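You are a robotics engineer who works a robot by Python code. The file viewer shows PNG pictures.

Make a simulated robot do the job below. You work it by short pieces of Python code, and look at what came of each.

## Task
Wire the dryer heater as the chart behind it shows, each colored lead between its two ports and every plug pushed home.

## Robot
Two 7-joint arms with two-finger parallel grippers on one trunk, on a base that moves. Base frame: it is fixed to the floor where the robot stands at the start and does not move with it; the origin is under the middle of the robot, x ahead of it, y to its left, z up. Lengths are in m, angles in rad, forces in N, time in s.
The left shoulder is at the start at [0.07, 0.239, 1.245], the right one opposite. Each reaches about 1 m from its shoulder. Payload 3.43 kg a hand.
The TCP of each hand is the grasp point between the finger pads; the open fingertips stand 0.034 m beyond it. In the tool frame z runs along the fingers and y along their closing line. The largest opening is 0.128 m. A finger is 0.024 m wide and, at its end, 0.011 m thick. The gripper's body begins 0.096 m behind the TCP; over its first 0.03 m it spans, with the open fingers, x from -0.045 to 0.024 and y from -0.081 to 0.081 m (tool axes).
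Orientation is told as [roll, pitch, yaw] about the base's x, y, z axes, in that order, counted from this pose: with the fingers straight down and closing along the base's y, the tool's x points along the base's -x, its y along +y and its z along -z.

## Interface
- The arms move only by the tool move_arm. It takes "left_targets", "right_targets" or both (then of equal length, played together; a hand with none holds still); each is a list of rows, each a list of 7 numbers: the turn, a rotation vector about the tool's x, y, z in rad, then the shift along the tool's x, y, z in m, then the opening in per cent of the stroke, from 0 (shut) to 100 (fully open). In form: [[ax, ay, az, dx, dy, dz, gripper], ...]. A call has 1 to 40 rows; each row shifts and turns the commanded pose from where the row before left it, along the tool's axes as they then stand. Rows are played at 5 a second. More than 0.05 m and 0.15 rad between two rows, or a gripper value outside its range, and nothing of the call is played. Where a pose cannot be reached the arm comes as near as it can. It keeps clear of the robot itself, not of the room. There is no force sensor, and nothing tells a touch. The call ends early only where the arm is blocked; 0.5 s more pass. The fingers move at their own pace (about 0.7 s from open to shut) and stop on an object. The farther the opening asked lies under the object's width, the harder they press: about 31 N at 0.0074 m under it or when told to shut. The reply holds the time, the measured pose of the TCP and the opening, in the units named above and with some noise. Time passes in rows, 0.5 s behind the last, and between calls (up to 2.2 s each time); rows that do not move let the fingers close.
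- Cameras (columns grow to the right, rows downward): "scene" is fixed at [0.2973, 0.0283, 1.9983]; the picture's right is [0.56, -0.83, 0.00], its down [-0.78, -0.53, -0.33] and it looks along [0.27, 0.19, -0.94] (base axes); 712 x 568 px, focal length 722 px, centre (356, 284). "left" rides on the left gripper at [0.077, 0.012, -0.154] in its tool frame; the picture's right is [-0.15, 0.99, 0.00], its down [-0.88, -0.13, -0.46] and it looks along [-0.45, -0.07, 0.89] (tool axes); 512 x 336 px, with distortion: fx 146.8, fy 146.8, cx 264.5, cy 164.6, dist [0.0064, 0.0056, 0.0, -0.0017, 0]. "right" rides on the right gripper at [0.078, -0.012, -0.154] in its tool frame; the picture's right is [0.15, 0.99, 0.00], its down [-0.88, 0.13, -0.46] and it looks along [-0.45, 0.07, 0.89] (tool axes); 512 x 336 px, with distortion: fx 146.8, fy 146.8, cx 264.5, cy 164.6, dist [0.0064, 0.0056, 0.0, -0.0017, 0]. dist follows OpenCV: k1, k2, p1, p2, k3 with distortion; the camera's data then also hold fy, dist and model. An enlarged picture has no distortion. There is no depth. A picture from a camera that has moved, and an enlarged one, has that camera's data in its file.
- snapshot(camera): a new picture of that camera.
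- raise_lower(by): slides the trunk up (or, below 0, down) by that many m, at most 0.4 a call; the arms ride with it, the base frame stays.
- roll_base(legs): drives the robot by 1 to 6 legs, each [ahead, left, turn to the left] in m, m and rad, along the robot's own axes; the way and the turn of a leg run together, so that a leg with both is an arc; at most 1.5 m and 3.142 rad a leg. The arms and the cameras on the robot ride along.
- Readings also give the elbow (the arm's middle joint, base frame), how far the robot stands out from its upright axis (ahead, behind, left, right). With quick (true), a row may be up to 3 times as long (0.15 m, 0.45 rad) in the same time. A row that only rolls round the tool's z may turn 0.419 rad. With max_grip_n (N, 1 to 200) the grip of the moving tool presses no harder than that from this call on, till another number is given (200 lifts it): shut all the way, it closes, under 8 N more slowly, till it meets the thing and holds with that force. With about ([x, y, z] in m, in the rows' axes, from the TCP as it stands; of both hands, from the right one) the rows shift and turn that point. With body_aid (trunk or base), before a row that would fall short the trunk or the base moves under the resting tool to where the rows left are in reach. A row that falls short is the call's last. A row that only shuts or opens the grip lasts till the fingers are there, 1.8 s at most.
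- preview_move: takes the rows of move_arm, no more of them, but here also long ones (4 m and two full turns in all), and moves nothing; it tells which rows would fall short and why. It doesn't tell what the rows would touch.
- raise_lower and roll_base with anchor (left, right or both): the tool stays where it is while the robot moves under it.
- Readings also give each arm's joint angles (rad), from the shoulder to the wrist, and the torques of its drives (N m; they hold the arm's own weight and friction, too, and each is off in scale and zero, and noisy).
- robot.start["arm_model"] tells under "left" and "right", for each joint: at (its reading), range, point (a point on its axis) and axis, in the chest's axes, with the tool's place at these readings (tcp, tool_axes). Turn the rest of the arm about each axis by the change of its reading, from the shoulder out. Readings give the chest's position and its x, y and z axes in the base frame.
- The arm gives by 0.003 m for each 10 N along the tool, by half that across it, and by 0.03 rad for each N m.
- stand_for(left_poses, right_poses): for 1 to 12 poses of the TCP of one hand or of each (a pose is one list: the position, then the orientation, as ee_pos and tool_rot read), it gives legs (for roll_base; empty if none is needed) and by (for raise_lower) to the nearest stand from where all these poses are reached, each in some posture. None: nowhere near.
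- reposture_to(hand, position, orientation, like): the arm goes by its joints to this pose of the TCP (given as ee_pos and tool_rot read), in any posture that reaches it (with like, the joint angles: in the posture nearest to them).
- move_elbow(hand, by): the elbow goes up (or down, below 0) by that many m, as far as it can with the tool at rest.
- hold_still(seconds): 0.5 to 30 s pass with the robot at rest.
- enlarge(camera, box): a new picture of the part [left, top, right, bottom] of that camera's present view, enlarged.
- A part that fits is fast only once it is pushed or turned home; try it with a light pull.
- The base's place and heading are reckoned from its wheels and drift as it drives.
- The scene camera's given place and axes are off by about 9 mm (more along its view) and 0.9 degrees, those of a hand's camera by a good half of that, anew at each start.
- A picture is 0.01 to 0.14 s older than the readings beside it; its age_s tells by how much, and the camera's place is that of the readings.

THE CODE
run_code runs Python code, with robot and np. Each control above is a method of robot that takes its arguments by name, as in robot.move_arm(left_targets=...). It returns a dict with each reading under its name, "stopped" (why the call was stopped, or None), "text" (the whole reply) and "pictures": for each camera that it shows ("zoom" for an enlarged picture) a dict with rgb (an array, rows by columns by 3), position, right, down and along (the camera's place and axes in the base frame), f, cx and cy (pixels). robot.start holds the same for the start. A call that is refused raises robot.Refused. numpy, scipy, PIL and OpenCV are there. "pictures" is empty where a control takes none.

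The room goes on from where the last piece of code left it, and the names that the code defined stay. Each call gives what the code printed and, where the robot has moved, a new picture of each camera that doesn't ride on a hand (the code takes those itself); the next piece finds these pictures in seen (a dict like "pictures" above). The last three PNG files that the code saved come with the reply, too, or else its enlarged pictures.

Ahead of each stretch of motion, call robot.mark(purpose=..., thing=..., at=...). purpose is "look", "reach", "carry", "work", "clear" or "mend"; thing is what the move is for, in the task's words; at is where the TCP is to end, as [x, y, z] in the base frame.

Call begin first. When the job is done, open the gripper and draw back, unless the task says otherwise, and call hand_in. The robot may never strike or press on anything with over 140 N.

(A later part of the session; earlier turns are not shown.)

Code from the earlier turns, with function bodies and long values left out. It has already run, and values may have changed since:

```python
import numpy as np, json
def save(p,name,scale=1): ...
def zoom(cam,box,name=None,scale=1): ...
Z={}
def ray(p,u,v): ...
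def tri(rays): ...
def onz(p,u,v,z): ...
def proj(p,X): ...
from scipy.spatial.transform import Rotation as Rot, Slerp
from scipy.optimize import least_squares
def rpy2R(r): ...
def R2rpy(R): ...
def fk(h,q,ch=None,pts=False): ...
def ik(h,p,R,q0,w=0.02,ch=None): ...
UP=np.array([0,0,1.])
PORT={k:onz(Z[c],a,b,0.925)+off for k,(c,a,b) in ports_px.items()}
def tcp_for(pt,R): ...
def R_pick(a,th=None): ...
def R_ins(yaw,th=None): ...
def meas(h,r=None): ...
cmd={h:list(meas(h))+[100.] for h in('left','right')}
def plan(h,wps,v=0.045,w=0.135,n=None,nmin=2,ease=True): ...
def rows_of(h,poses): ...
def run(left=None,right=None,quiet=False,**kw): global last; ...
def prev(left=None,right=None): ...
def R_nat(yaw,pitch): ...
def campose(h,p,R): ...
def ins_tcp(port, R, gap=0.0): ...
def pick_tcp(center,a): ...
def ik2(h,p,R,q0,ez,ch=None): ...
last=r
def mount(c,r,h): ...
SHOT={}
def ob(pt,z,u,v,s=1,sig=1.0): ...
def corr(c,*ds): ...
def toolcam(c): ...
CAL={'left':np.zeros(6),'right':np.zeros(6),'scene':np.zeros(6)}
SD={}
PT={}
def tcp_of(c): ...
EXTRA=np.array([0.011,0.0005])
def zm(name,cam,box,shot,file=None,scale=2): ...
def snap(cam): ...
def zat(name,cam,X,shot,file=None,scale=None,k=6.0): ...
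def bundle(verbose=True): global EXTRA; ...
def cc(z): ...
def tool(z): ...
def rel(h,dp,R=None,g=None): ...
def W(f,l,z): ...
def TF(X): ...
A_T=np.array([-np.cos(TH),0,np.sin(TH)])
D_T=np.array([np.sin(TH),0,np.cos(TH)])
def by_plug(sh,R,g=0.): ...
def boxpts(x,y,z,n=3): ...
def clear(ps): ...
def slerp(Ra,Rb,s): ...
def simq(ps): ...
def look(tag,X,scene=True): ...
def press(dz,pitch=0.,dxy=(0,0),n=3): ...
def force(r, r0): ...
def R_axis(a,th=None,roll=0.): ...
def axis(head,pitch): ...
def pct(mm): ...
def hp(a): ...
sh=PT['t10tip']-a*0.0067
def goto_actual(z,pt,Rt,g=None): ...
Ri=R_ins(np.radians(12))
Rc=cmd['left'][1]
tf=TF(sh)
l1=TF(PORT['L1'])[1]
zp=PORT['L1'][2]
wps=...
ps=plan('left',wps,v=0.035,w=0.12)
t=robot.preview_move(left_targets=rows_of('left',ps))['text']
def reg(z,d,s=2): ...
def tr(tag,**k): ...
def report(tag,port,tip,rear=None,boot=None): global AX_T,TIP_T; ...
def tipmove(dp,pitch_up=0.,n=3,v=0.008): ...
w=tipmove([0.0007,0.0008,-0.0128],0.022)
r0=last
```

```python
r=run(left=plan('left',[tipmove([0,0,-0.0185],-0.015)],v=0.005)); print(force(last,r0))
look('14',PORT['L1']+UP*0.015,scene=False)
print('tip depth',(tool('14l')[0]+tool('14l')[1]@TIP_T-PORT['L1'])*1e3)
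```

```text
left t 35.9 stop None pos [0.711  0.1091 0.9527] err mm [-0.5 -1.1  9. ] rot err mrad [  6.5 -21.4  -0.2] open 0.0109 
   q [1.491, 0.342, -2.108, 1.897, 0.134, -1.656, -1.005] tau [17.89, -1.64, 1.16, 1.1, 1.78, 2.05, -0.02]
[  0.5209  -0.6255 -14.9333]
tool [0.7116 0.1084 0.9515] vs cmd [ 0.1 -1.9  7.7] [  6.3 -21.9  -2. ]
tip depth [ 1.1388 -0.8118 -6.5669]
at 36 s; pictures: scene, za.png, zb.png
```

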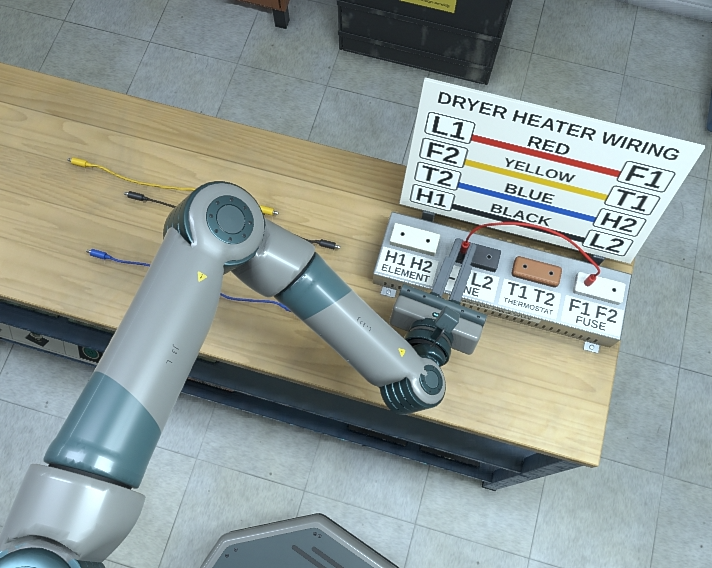

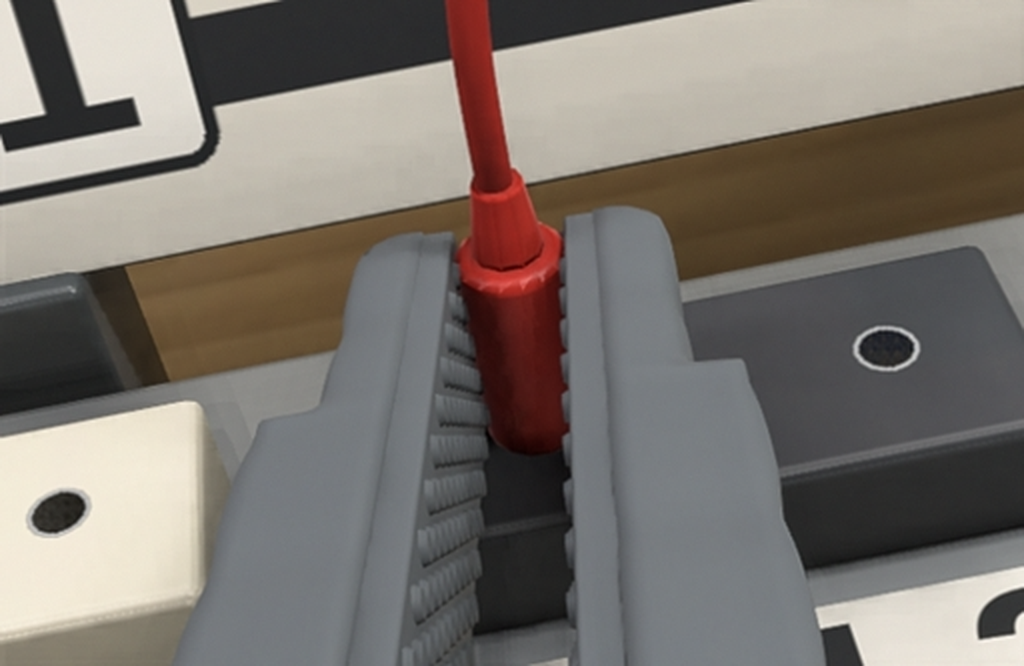

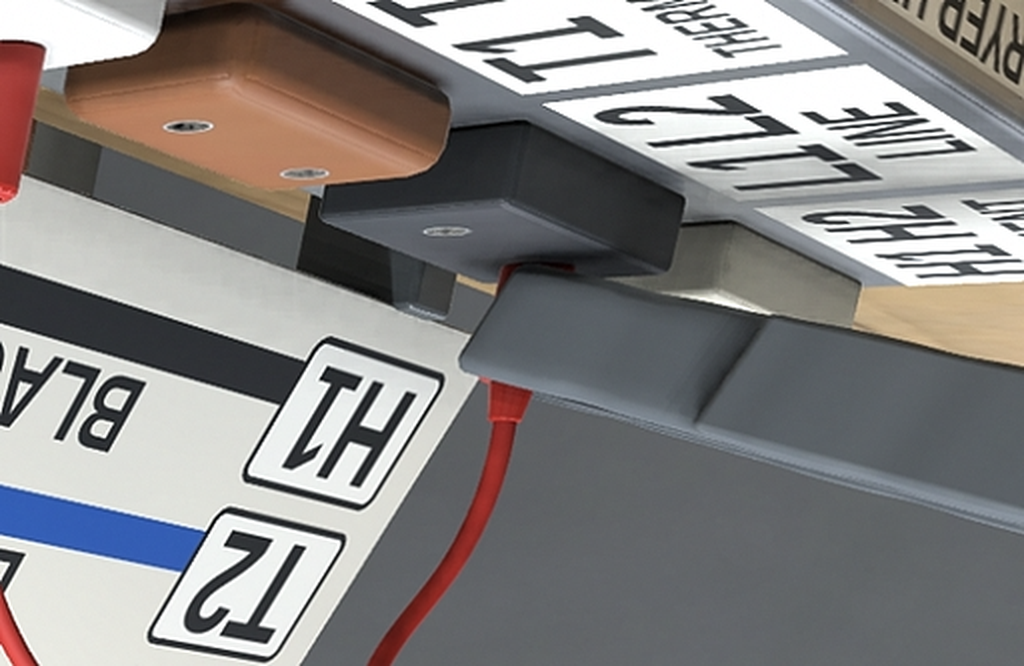

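```python
robot.mark(purpose='work',thing='light pull on the red plug in L1',at=list(map(float,cmd['left'][0]+[0,0,0.0105])))
r=run(left=plan('left',[tipmove([0,0,0.0105],0.031)],n=3)); print(force(last,r0))
look('15',PORT['L1']+UP*0.015,scene=False)
print('tip depth',(tool('15l')[0]+tool('15l')[1]@TIP_T-PORT['L1'])*1e3)
Z['bl']=None
zm('Sb','scene',[240,255,360,350],'S','zc.png',1.5)
```

```text
left t 36.8 stop None pos [0.7109 0.109  0.9526] err mm [ 0.3 -1.  -0.7] rot err mrad [ 2.8  3.4 -2.4] open 0.0109 
   q [1.492, 0.342, -2.108, 1.906, 0.129, -1.667, -1.005] tau [29.3, -1.92, 6.64, 0.94, -1.42, -0.73, -0.13]
[-4.139   0.4276  3.759 ]
tool [0.7103 0.1084 0.9511] vs cmd [-0.2 -1.6 -2.3] [ 2.2  4.9 -2.9]
tip depth [ 0.0113 -0.6961 -6.8563]
at 37 s; pictures: scene, za.png, zb.png, zc.png
```

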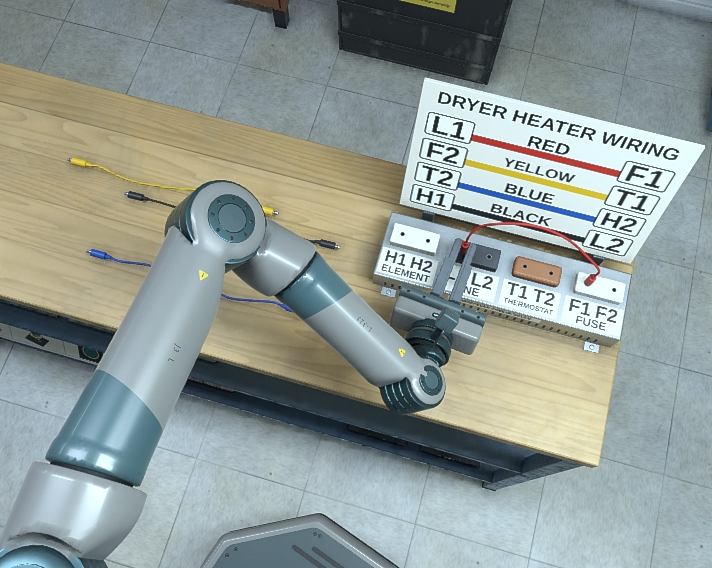

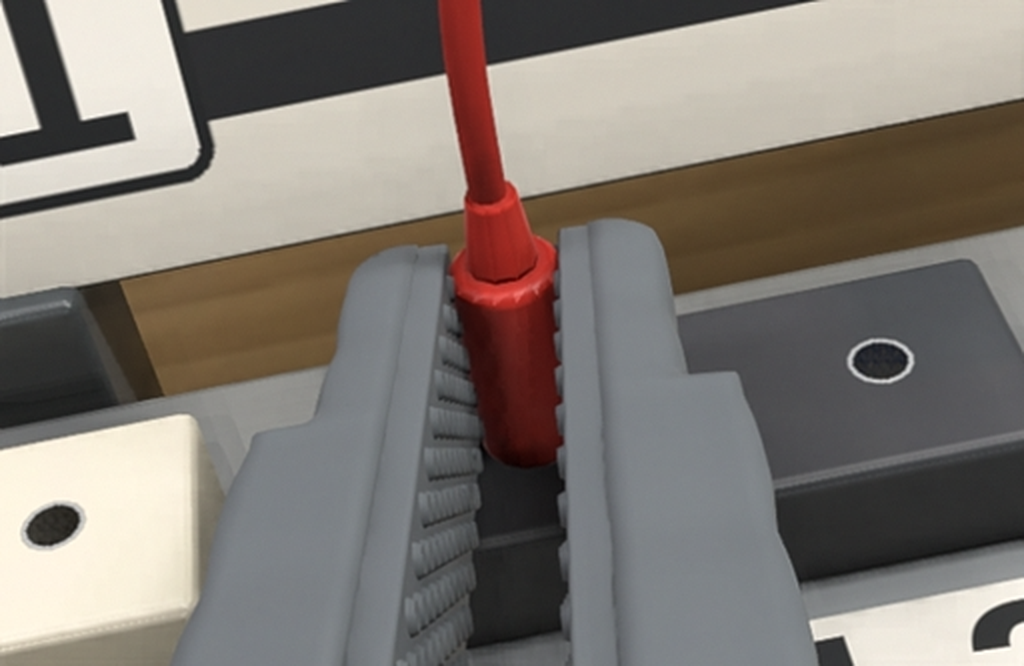

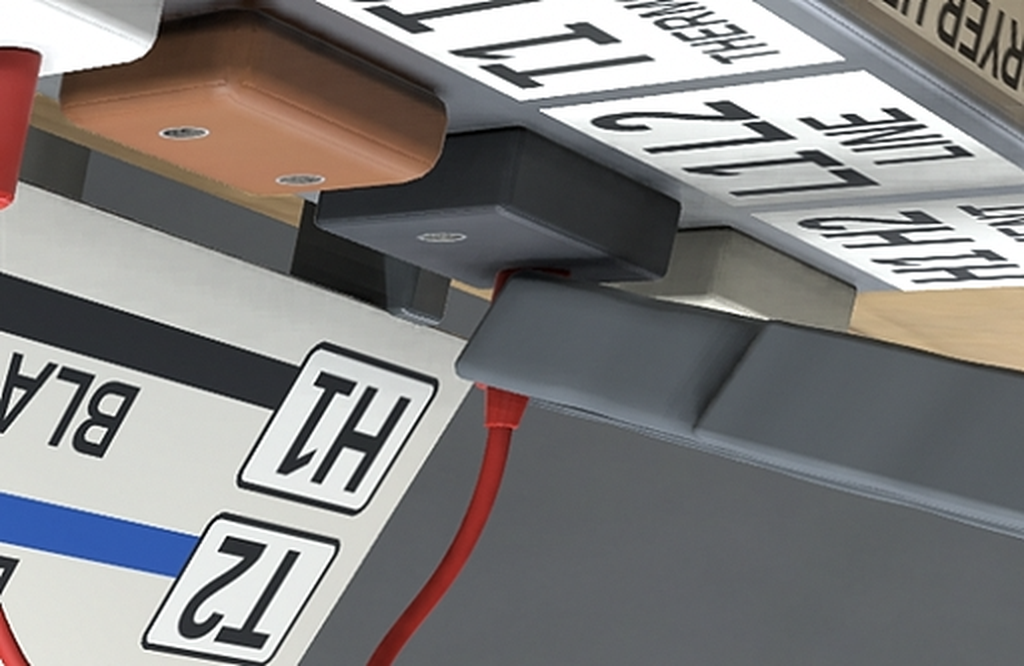

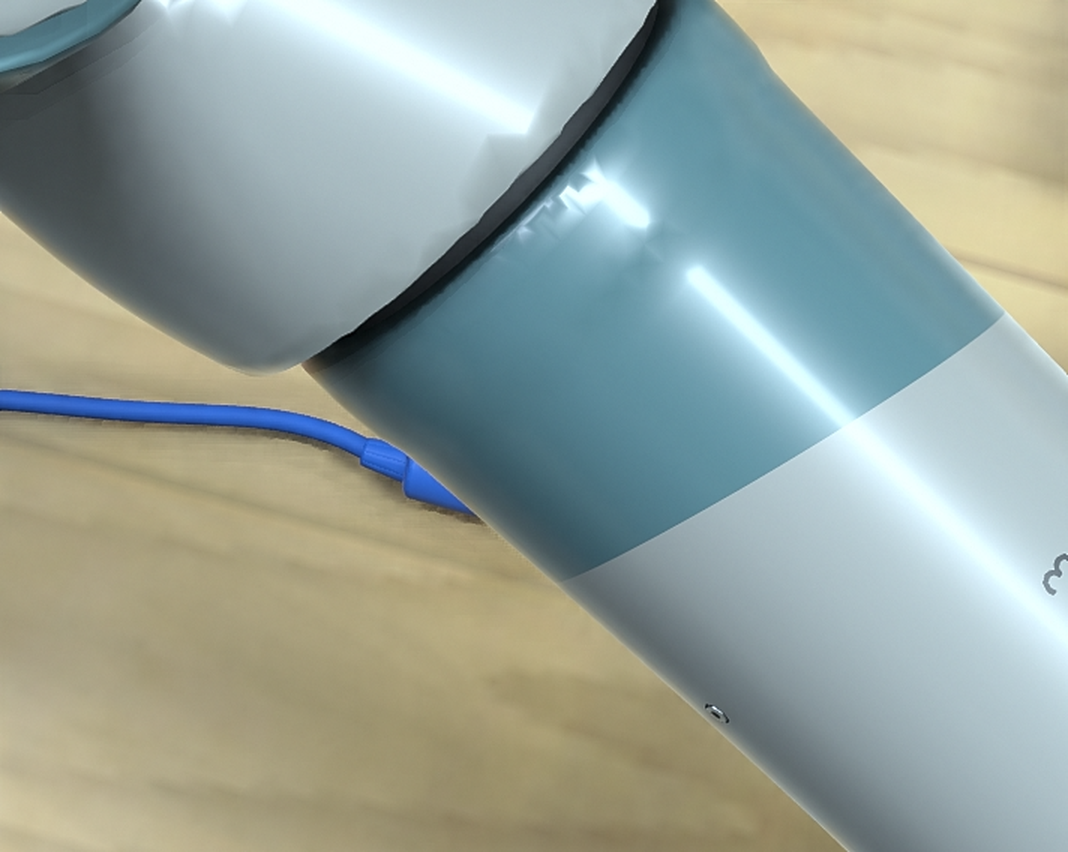

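```python
ZP=0.8655
c=cc('Sb'); b0=onz(c,364/1.5,451/1.5,ZP); b1=onz(c,410/1.5,477/1.5,ZP); print(b0,b1,hp(b1-b0))
e0=onz(c,405/1.5,496/1.5,ZP); e1=onz(c,472/1.5,514/1.5,ZP); print('edge',hp(e1-e0))
a=axis(-72,0); SH_T=A_T*0.0265+D_T*0.0305
sh=b1+a*0.025; Rg=R_axis(a); pg=sh-Rg@SH_T; hov=pg-Rg[:,2]*0.05; print(TF(sh),pg)
def leave(wps_after,g=pct(26),back=0.055,relax=0.0015):
    p0,Rc,_=cmd['left']; p1=p0-UP*relax
    return [(p1,Rc,g)],[(p1-Rc[:,2]*back,Rc,g)]+wps_after
Rc=cmd['left'][1]; g=pct(30)
o,wps=leave([(W(-.135,.36,.985),slerp(Rc,Rg,.45),g),(hov,Rg,g)])
sv=list(cmd['left']); cmd['left']=list(o[0]); ps=plan('left',wps,v=0.04,w=0.13); cmd['left']=sv
print(len(ps)); clear(ps); simq(ps)
t=robot.preview_move(left_targets=rows_of('left',o+ps))['text']; print(t)
```

```text
[0.5155 0.3196 0.8655] [0.5162 0.3097 0.8655] (np.float64(-86.39608342910493), np.float64(0.0))
edge (np.float64(-71.83356482250858), np.float64(0.0))
[-0.1535  0.469   0.8655] [0.5157 0.3111 0.896 ]
20
body [78, 88, 98, 107, 117, 128, 136, 143, 149, 156, 162, 168, 173, 177, 180, 177, 173, 169, 164, 162]
fing [6, 34, 36, 37, 53, 65, 86, 85, 85, 84, 83, 81, 78, 75, 72, 66, 60, 54, 49, 46]
q end [ 1.07  1.23 -1.2   2.07  1.54 -1.25 -0.47] 0.0 elbow [0.2318 0.6275 1.1746]
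every row is in reach
at 37 s; pictures: scene
```

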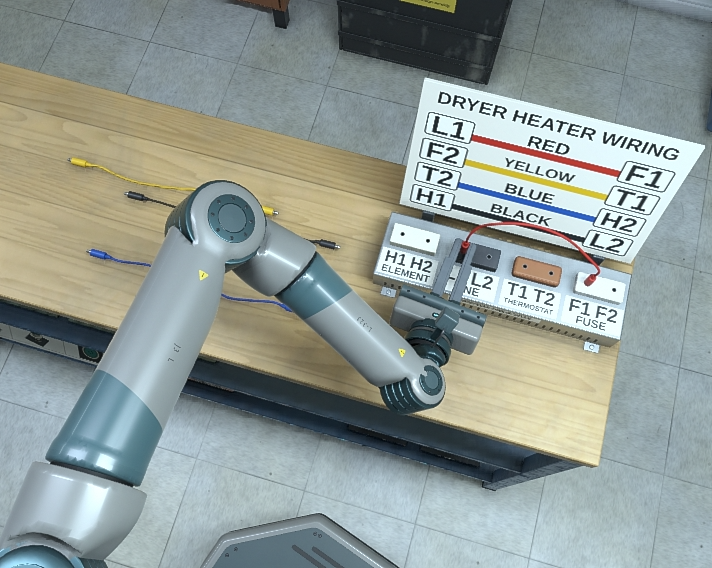

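```python
robot.mark(purpose='clear',thing='red plug in L1',at=list(map(float,ps[2][0])))
r=run(left=o,quiet=True)
robot.mark(purpose='reach',thing='blue lead, first plug',at=list(map(float,hov)))
r=run(left=ps)
X=sh-a*0.01
zat('16l','left',X,'L16','za.png'); zat('16s','scene',X,'S','zc.png')
p,R=tool('16l'); print(p-cmd['left'][0])
```

```text
left t 43.0 stop None pos [0.5103 0.3268 0.9426] err mm [-0.1 -0.6 -0.4] rot err mrad [ 2.8 -2.1 -6.3] open 0.0297 
   q [1.274, 1.234, -1.443, 2.084, 1.55, -1.168, -0.443] tau [17.34, 3.16, 7.02, 1.26, -0.15, 0.81, -0.07]
[-0.0006 -0.001  -0.001 ]
at 43 s; pictures: scene, za.png, zc.png
```

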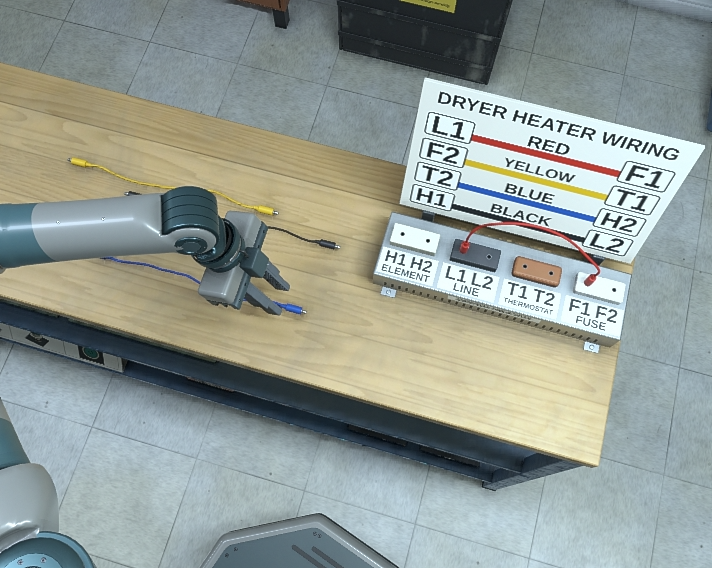

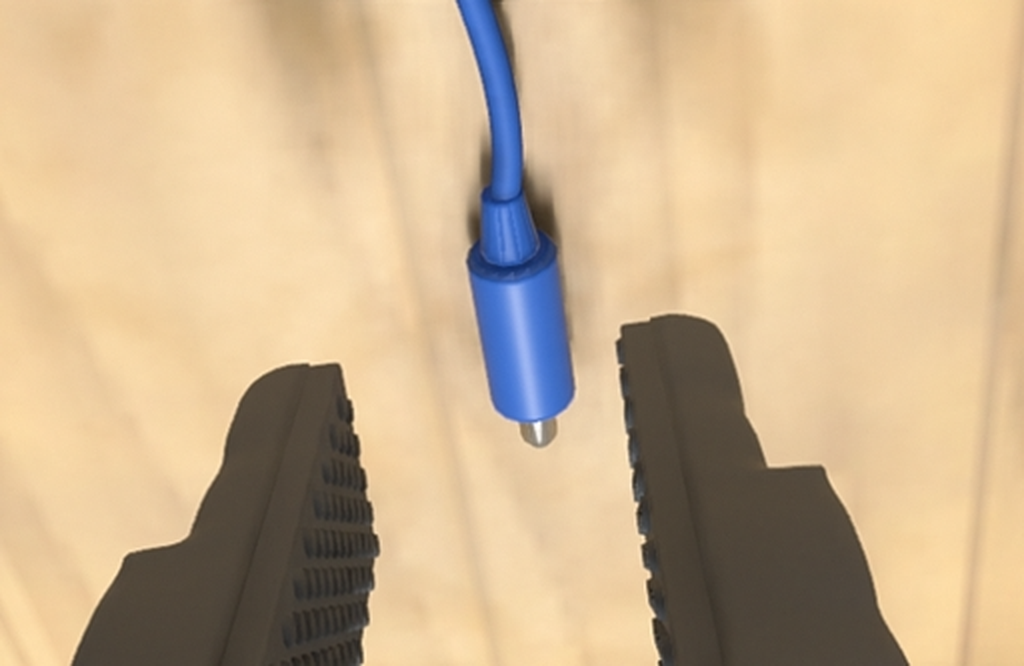

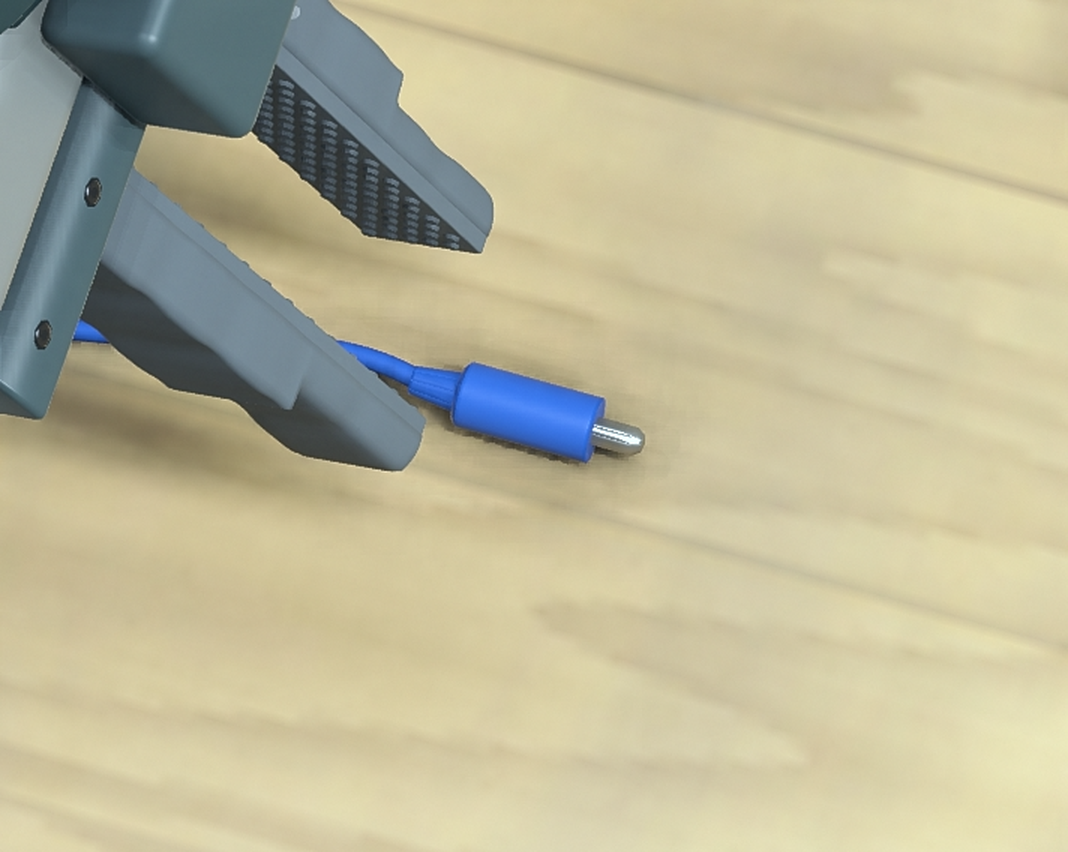

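```python
T,e=tr('16',l=(538,429),s=(630,439)); Rr,e2=tr('16',l=(512,255),s=(464,393)); print(T,e,Rr,e2,hp(T-Rr),np.linalg.norm(T-Rr))
p,R=tool('16l'); print('fingertip',proj(cc('16s'),p+R@[-EXTRA[0],.01485+EXTRA[1],.034])*1.5,'seen 483,252')
zc=(T[2]+Rr[2])/2; print(zc)
def flat_grasp(tag,T,Rr,z=None):
    a=T-Rr; a[2]=0; a/=np.linalg.norm(a); mid=(T+Rr)/2
    if z: mid[2]=z
    sh=mid+a*(0.016-0.0067); Rg=R_axis(a); return sh,Rg,sh-Rg@SH_T
def descend_close(tag,pg,Rg,v=0.02):
    w=goto_actual(tag+'l',pg,Rg); print('delta',w[0]-cmd['left'][0])
    ps=plan('left',[(w[0]-Rg[:,2]*0.022,Rg,w[2]),w],v=v); clear(ps)
    return run(left=ps+[ps[-1],(ps[-1][0],ps[-1][1],0.)])
sh,Rg,pg=flat_grasp('16',T,Rr,max(zc,0.8658))
robot.mark(purpose='reach',thing='blue lead, first plug',at=list(map(float,pg)))
r=descend_close('16',pg,Rg)
zat('17l','left',sh,'L17','za.png'); zat('17s','scene',sh,'S','zc.png'); print(tool('17l')[0]-pg)
```

```text
[0.5281 0.2797 0.8663] [0.08 0.08] [0.5186 0.31   0.8664] [0.06 0.06] (np.float64(-72.49768614016062), np.float64(-0.21446982623473307)) 0.03170543144669143
fingertip [481.9803 254.6468] seen 483,252
0.866385697377
delta [ 0.0083 -0.0151 -0.0451]
body [155, 140, 124, 117]
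fing [39, 24, 8, 1]
left t 44.6 stop None pos [0.5178 0.3117 0.8955] err mm [-1.  -0.5 -2.4] rot err mrad [ 6.4  0.  -3. ] open 0.0107 
   q [1.201, 1.175, -1.471, 2.04, 1.473, -1.101, -0.436] tau [19.06, 5.06, 7.39, 1.39, -0.05, 0.78, 0.0]
[-0.0007  0.0003 -0.0005]
at 45 s; pictures: scene, za.png, zc.png
```

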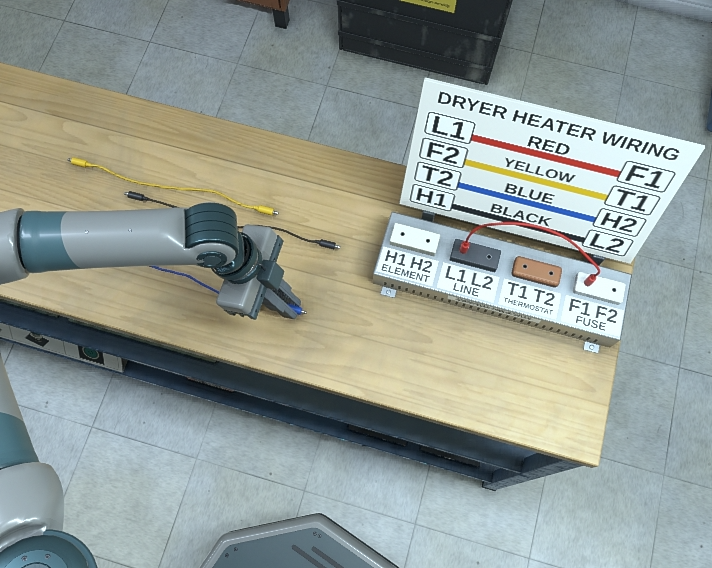

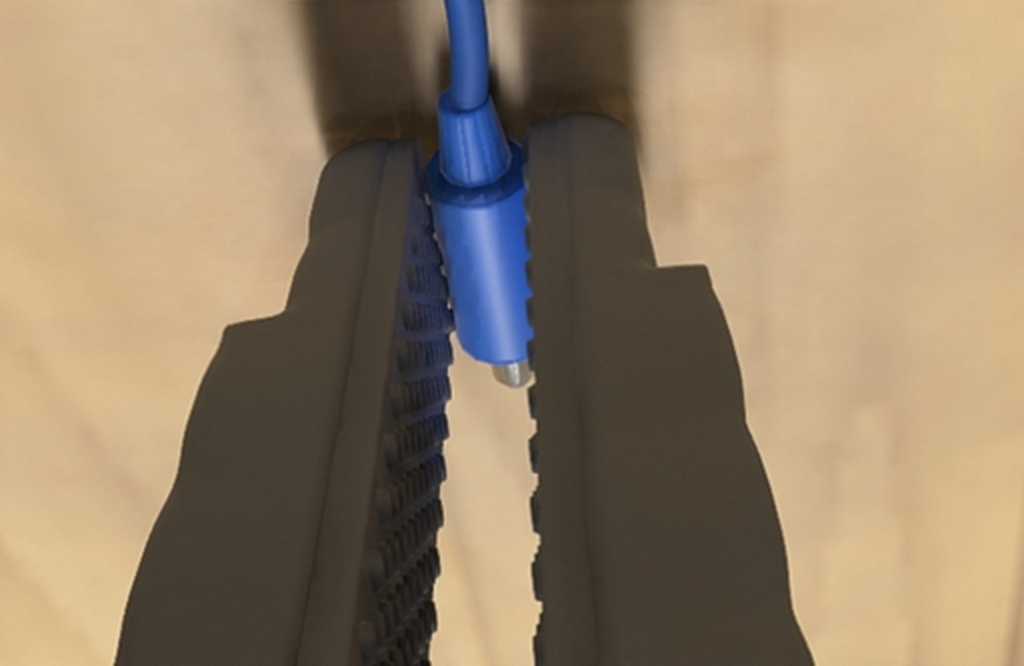

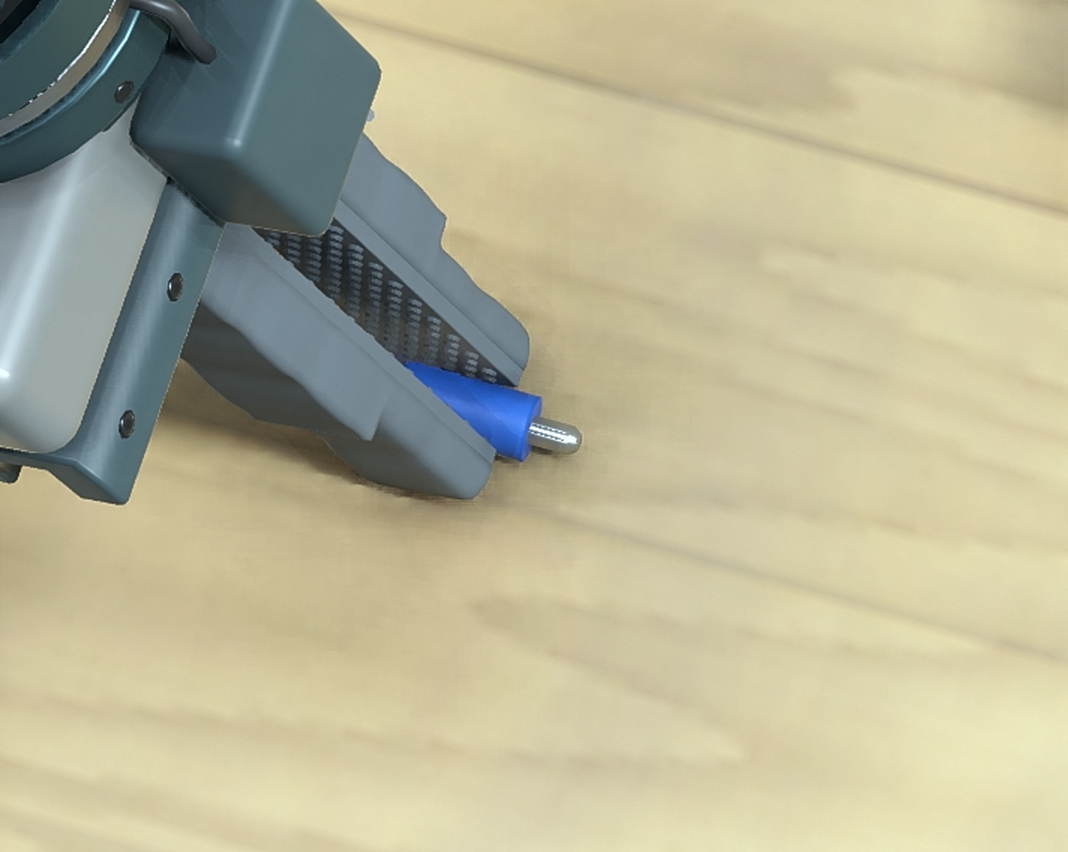

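```python
def carry_first(port,yaw,sh,fpath=-.215,gap=0.019):
    Ri=R_ins(np.radians(yaw)); Rc=cmd['left'][1]; tf=TF(sh); lp=TF(PORT[port])[1]; zp=PORT[port][2]; dl=tf[1]-lp
    wps=[by_plug(W(tf[0]+(fpath-tf[0])*.2,tf[1]-0.03,.895),slerp(Rc,Ri,.06)),
         by_plug(W(fpath,lp+dl*.55,.92),slerp(Rc,Ri,.35)),by_plug(W(fpath+.025,lp+.04,.955),slerp(Rc,Ri,.8)),by_plug(W(-.06,lp,.962),Ri),by_plug(W(0,lp,zp+gap),Ri)]
    return plan('left',wps,v=0.038,w=0.125)
ps=carry_first('T2',10,sh); print(len(ps)); clear(ps); simq(ps)
t=robot.preview_move(left_targets=rows_of('left',ps))['text']; print(t)
if 'every row' in t:
    robot.mark(purpose='carry',thing='blue lead, first plug to T2',at=list(map(float,ps[-1][0])))
    r=run(left=ps); look('18',PORT['T2']+UP*0.015)
```

```text
21
body [127, 144, 151, 155, 158, 157, 154, 151, 149, 147, 146, 144, 142, 140, 133, 126, 121, 116, 112, 103, 98]
fing [11, 29, 38, 44, 49, 53, 56, 61, 66, 71, 76, 82, 87, 91, 94, 97, 100, 53, 53, 26, 21]
q end [ 1.69 -0.05 -2.29  1.6   0.5  -1.46 -0.83] 0.0 elbow [0.4982 0.1896 1.2752]
every row is in reach
left t 49.9 stop None pos [ 0.7517 -0.026   0.9721] err mm [-0.5 -0.9 -1.2] rot err mrad [ 3.4  4.4 -1.7] open 0.0107 
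   q [1.641, -0.007, -2.206, 1.613, 0.438, -1.504, -0.916] tau [30.63, -0.13, 6.32, -1.86, -0.94, -0.36, -0.15]
tool [ 0.7512 -0.0256  0.9711] vs cmd [-1.  -0.4 -2.2] [ 3.9  3.1 -3.5]
at 50 s; pictures: scene, za.png, zb.png, zc.png
```

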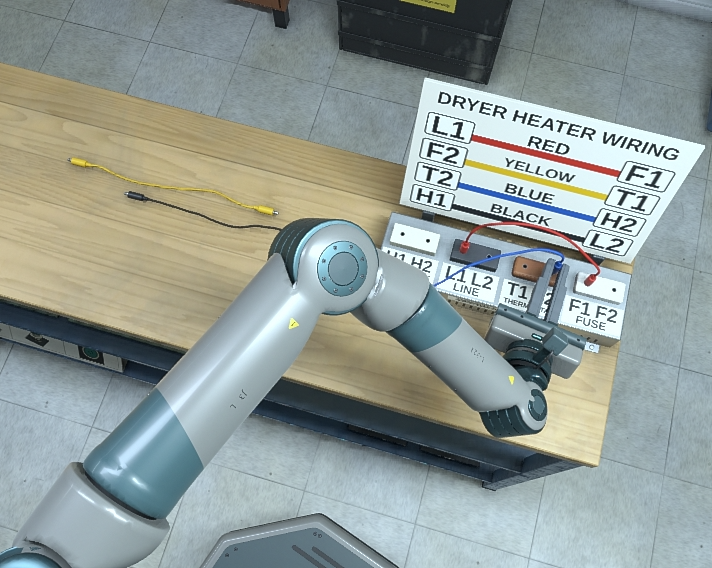

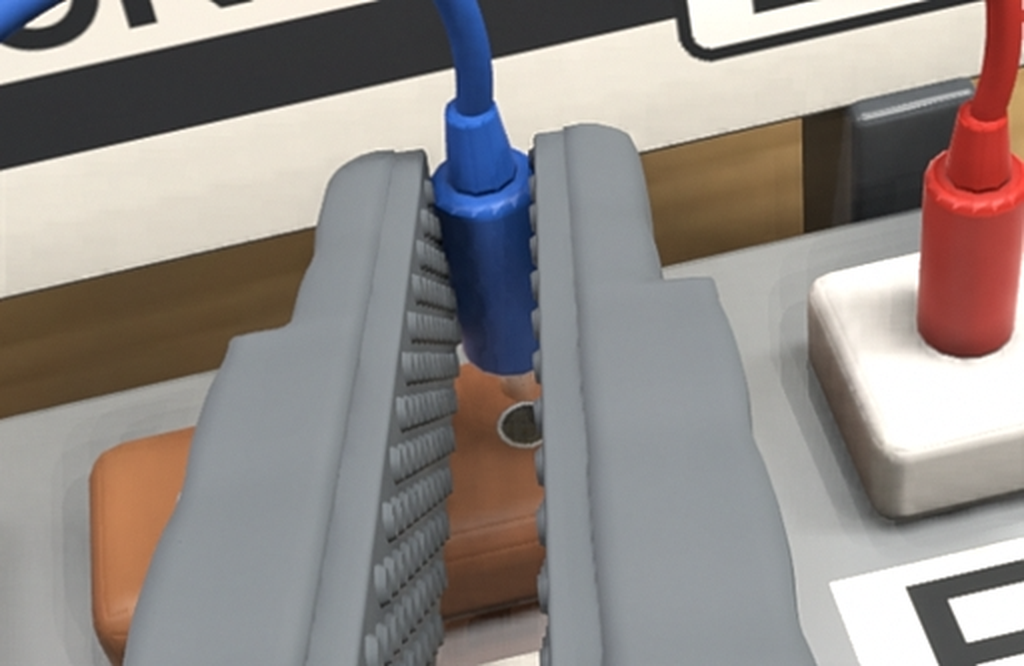

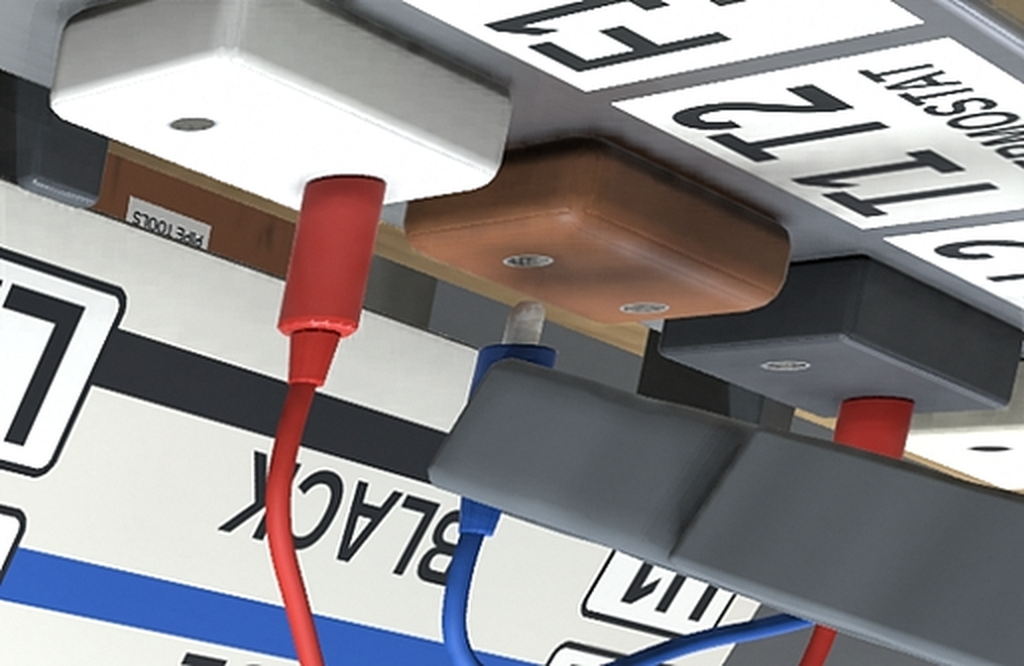

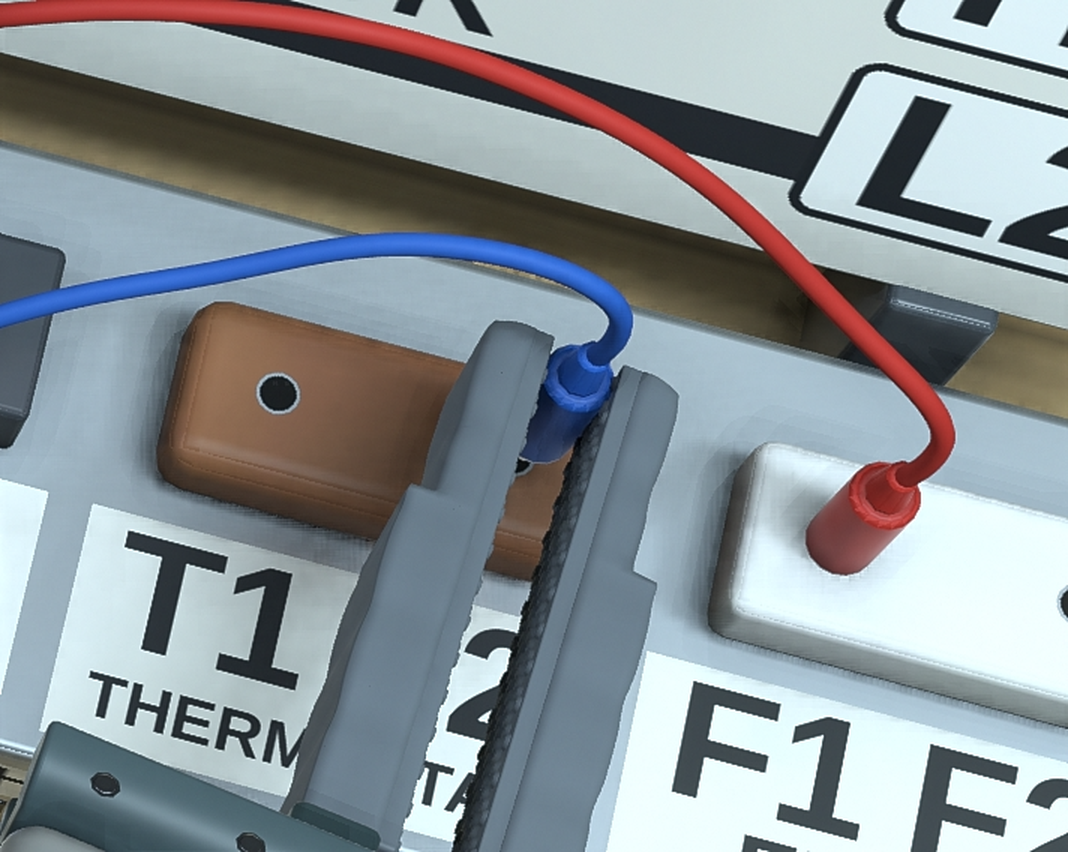

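```python
reg('18l',dict(T2=(526,424)))
reg('18r',dict(F2=(193,124),T2=(528,261),T1=(644,307),L2=(785,365),H2=(990,449)))
T=report('18','T2',dict(l=(519,381),r=(526,316)),dict(l=(482,183),s=(579,379)),dict(l=(471,109),r=(477,531)))
def to_mouth(port,T,tag,name,pitch=0.,h=0.0033):
    global r0
    d=PORT[port]+UP*h-T; print('move',d*1e3)
    w=tipmove(d,pitch)
    robot.mark(purpose='work',thing='push the %s plug into %s'%(name,port),at=list(map(float,w[0]-UP*0.01)))
    run(left=plan('left',[w],v=0.008)); r0=last
    look(tag,PORT[port]+UP*0.015,scene=False); depth(tag,port)
def depth(tag,port): p,R=tool(tag+'l'); print('tip vs port',np.round((p+R@TIP_T-PORT[port])*1e3,1),'axis',R@AX_T)
ax=tool('18l')[1]@AX_T; fw=cmd['left'][1][:,2]*[1,1,0]; fw/=np.linalg.norm(fw); print('lean fwd',ax@fw)
if np.linalg.norm((T-PORT['T2'])[:2])<0.004 and abs(ax@fw)<0.06: to_mouth('T2',T,'19','blue',-0.5*(ax@fw))
```

```text
18l reg [ 0.1 -0.5  0.   1.1  0.1 -0. ] res [ 0.  -0.1]
18r reg [-0.1 -0.7 -0.3  2.   0.2 -1.1] res [-0.1 -0.3 -0.  -0.2 -0.2  0.4  0.4  0.1 -0.2 -0.2]
tip-port mm [-1.8 -0.7 10.6] [0.26 0.26] tool [-21.1  -0.1  39.1]
rear [-0.9 -0.9 41.8] [0.22 0.22] len 31.2 tool [ 8.5  0.1 29.2]
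boot [-0.9 -1.  51.9] [0.01 0.01] len 41.3 tool [18.1  0.2 25.7]
axis in base [-0.0247  0.     -0.9997] angle in tool 18.680889726308678
lean fwd -0.024308192611895863
move [ 1.8315  0.724  -7.2506]
left t 50.9 stop None pos [ 0.754  -0.024   0.9656] err mm [ 0.4  0.5 -0.1] rot err mrad [ 4.9  0.7 -1.8] open 0.0107 
   q [1.623, -0.012, -2.218, 1.597, 0.415, -1.508, -0.908] tau [29.7, -1.23, 5.56, -2.67, -1.12, -0.3, -0.07]
tool [ 0.7521 -0.025   0.9639] vs cmd [-1.5 -0.6 -1.8] [ 3.7  1.6 -3.7]
tip vs port [-1.  -0.1  3.3] axis [-0.0123  0.0019 -0.9999]
at 51 s; pictures: scene, za.png, zb.png
```

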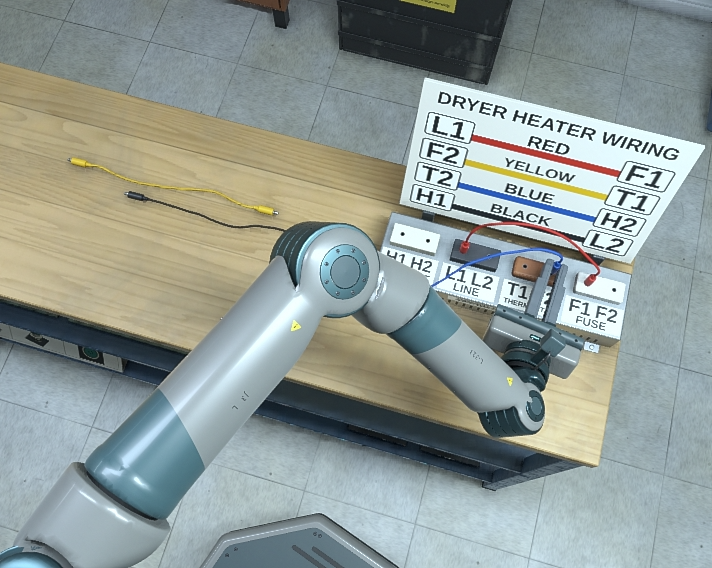

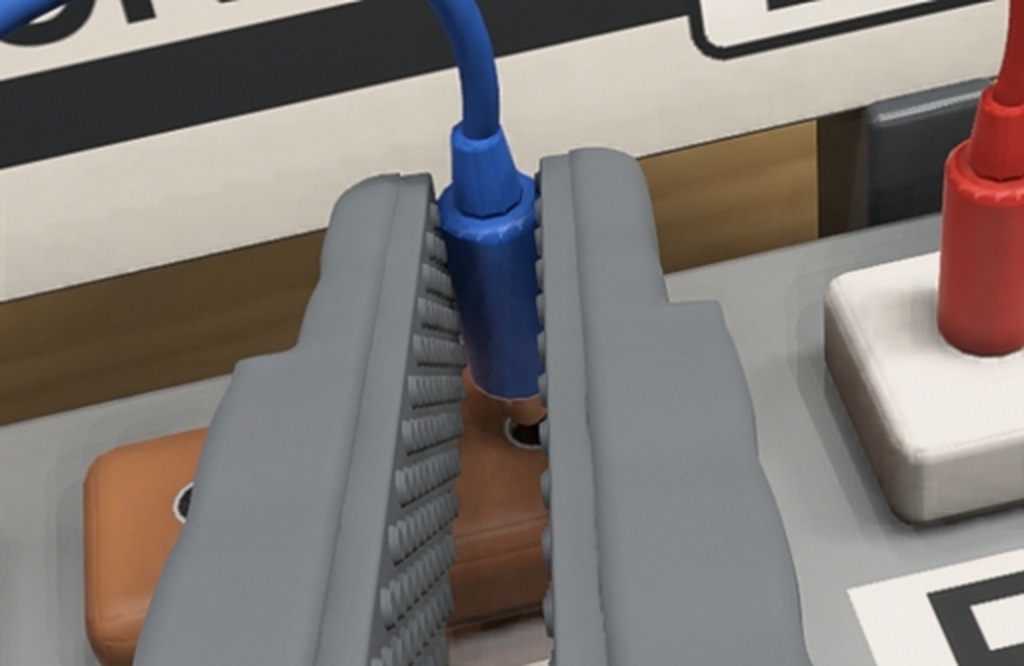

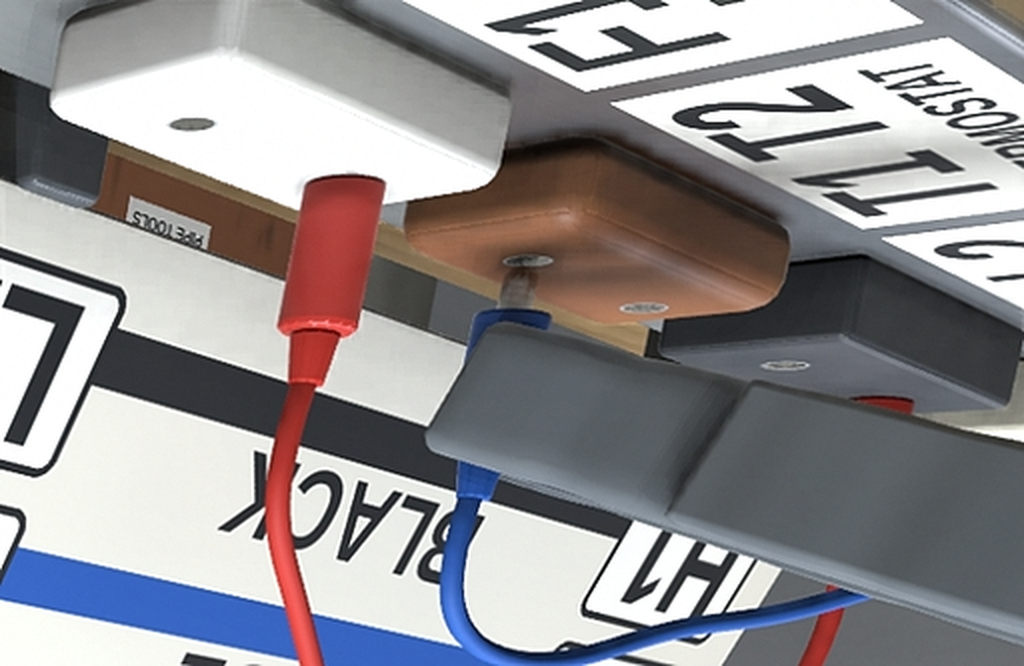

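```python
def push(port,tag,dxy=(0,0),dz=0.0188,pitch=-0.02):
    w1=tipmove([dxy[0],dxy[1],-0.003],0); w2=tipmove([dxy[0],dxy[1],-dz],pitch)
    run(left=plan('left',[w1,w2],v=0.005)); print('force',force(last,r0))
    look(tag,PORT[port]+UP*0.015,scene=False); depth(tag,port)
push('T2','20',(-0.0005,-0.0003),0.0192)
```

```text
left t 52.4 stop None pos [ 0.7519 -0.0252  0.9535] err mm [-1.9 -0.6  6.4] rot err mrad [  3.4 -24.9   0.2] open 0.0106 
   q [1.597, -0.017, -2.225, 1.573, 0.394, -1.503, -0.897] tau [18.86, -1.63, 1.73, -0.5, 1.92, 2.6, -0.03]
force [  2.6187  -1.0512 -16.9147]
tool [ 0.7529 -0.0257  0.9545] vs cmd [-0.9 -1.1  7.5] [  2.4 -26.   -3.8]
tip vs port [ 0.1 -0.9 -5.9] axis [-0.0045 -0.0028 -1.    ]
at 52 s; pictures: scene, za.png, zb.png
```

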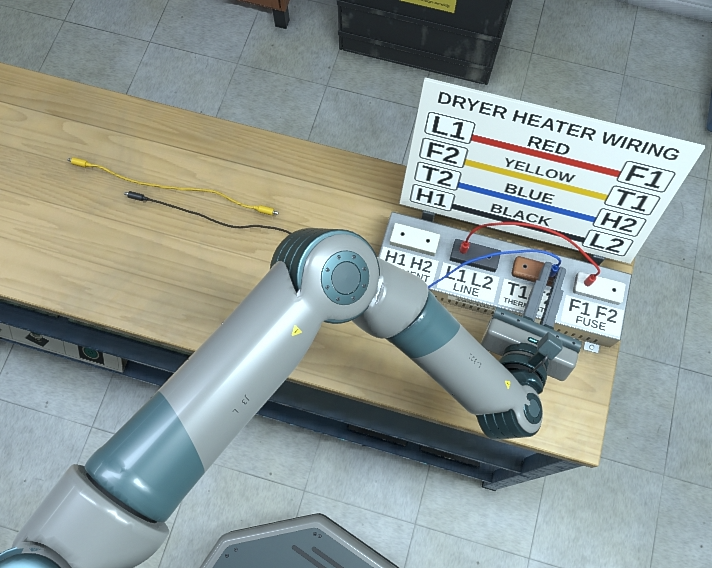

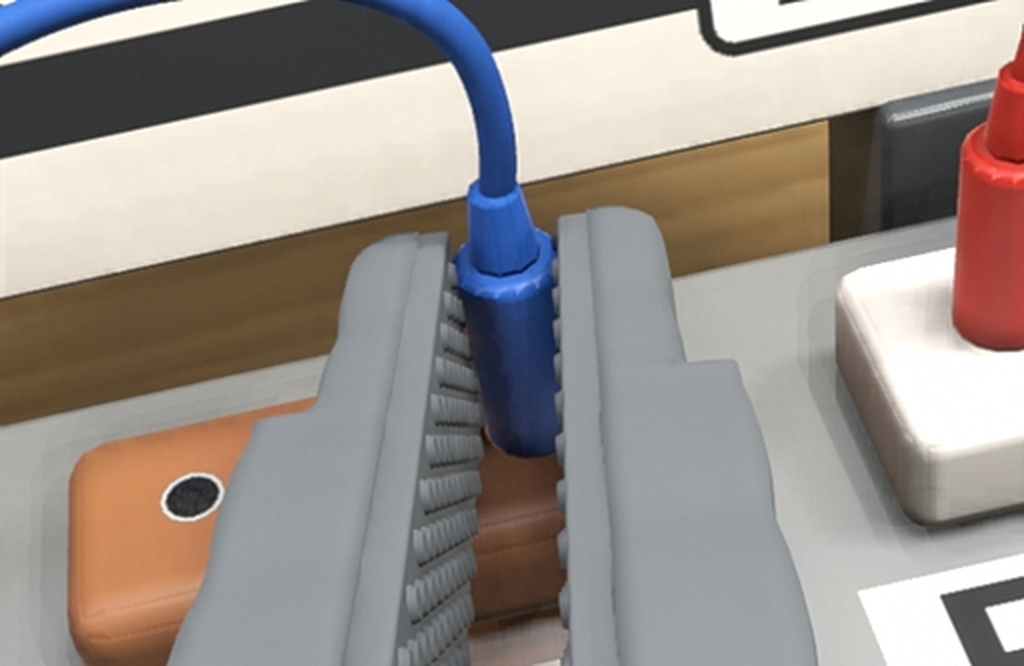

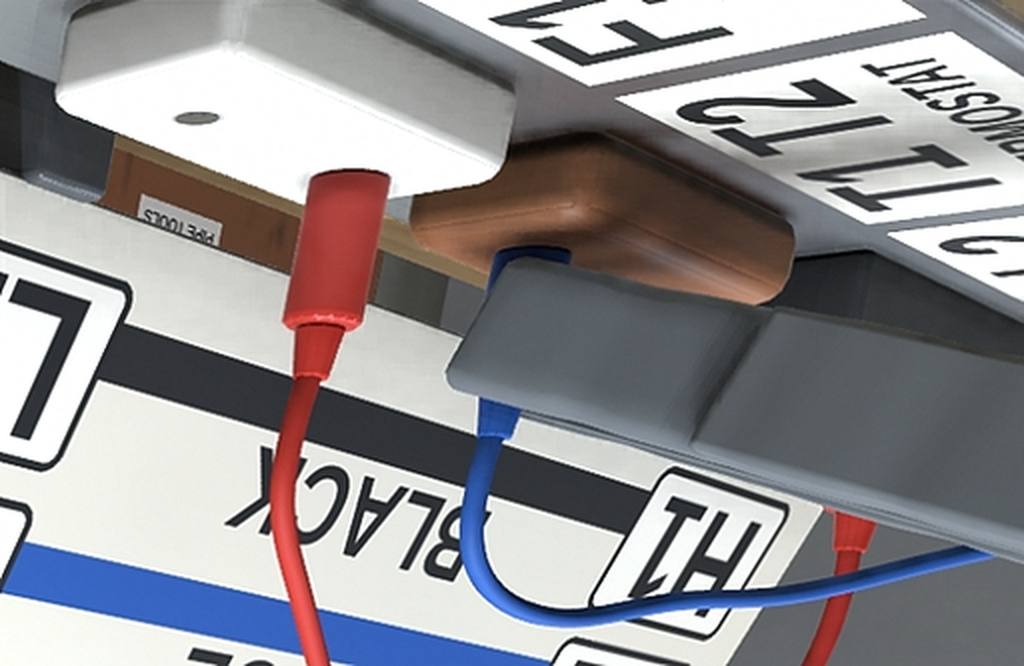

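```python
def pull(port,tag,name,dz=0.011,pitch=0.031):
    robot.mark(purpose='work',thing='light pull on the %s plug in %s'%(name,port),at=list(map(float,cmd['left'][0]+[0,0,dz])))
    run(left=plan('left',[tipmove([0,0,dz],pitch)],n=3)); print('force',force(last,r0))
    look(tag,PORT[port]+UP*0.015,scene=False); depth(tag,port)
pull('T2','21','blue',0.0113)
zm('21t','right',[427,80,512,136],'R21','zc.png',2)
```

```text
left t 53.2 stop None pos [ 0.752  -0.0255  0.9533] err mm [-0.8 -0.7 -4.1] rot err mrad [6.4 9.  0.8] open 0.0106 
   q [1.602, -0.019, -2.224, 1.581, 0.403, -1.515, -0.902] tau [33.7, -2.16, 7.23, -2.76, -1.86, -1.0, -0.14]
force [-2.6855 -0.3354  5.9249]
tool [ 0.753  -0.0245  0.9538] vs cmd [ 0.3  0.3 -3.6] [6.9 8.9 0.8]
tip vs port [-0.   0.8 -6.6] axis [-0.0088  0.0069 -0.9999]
at 53 s; pictures: scene, za.png, zb.png, zc.png
```

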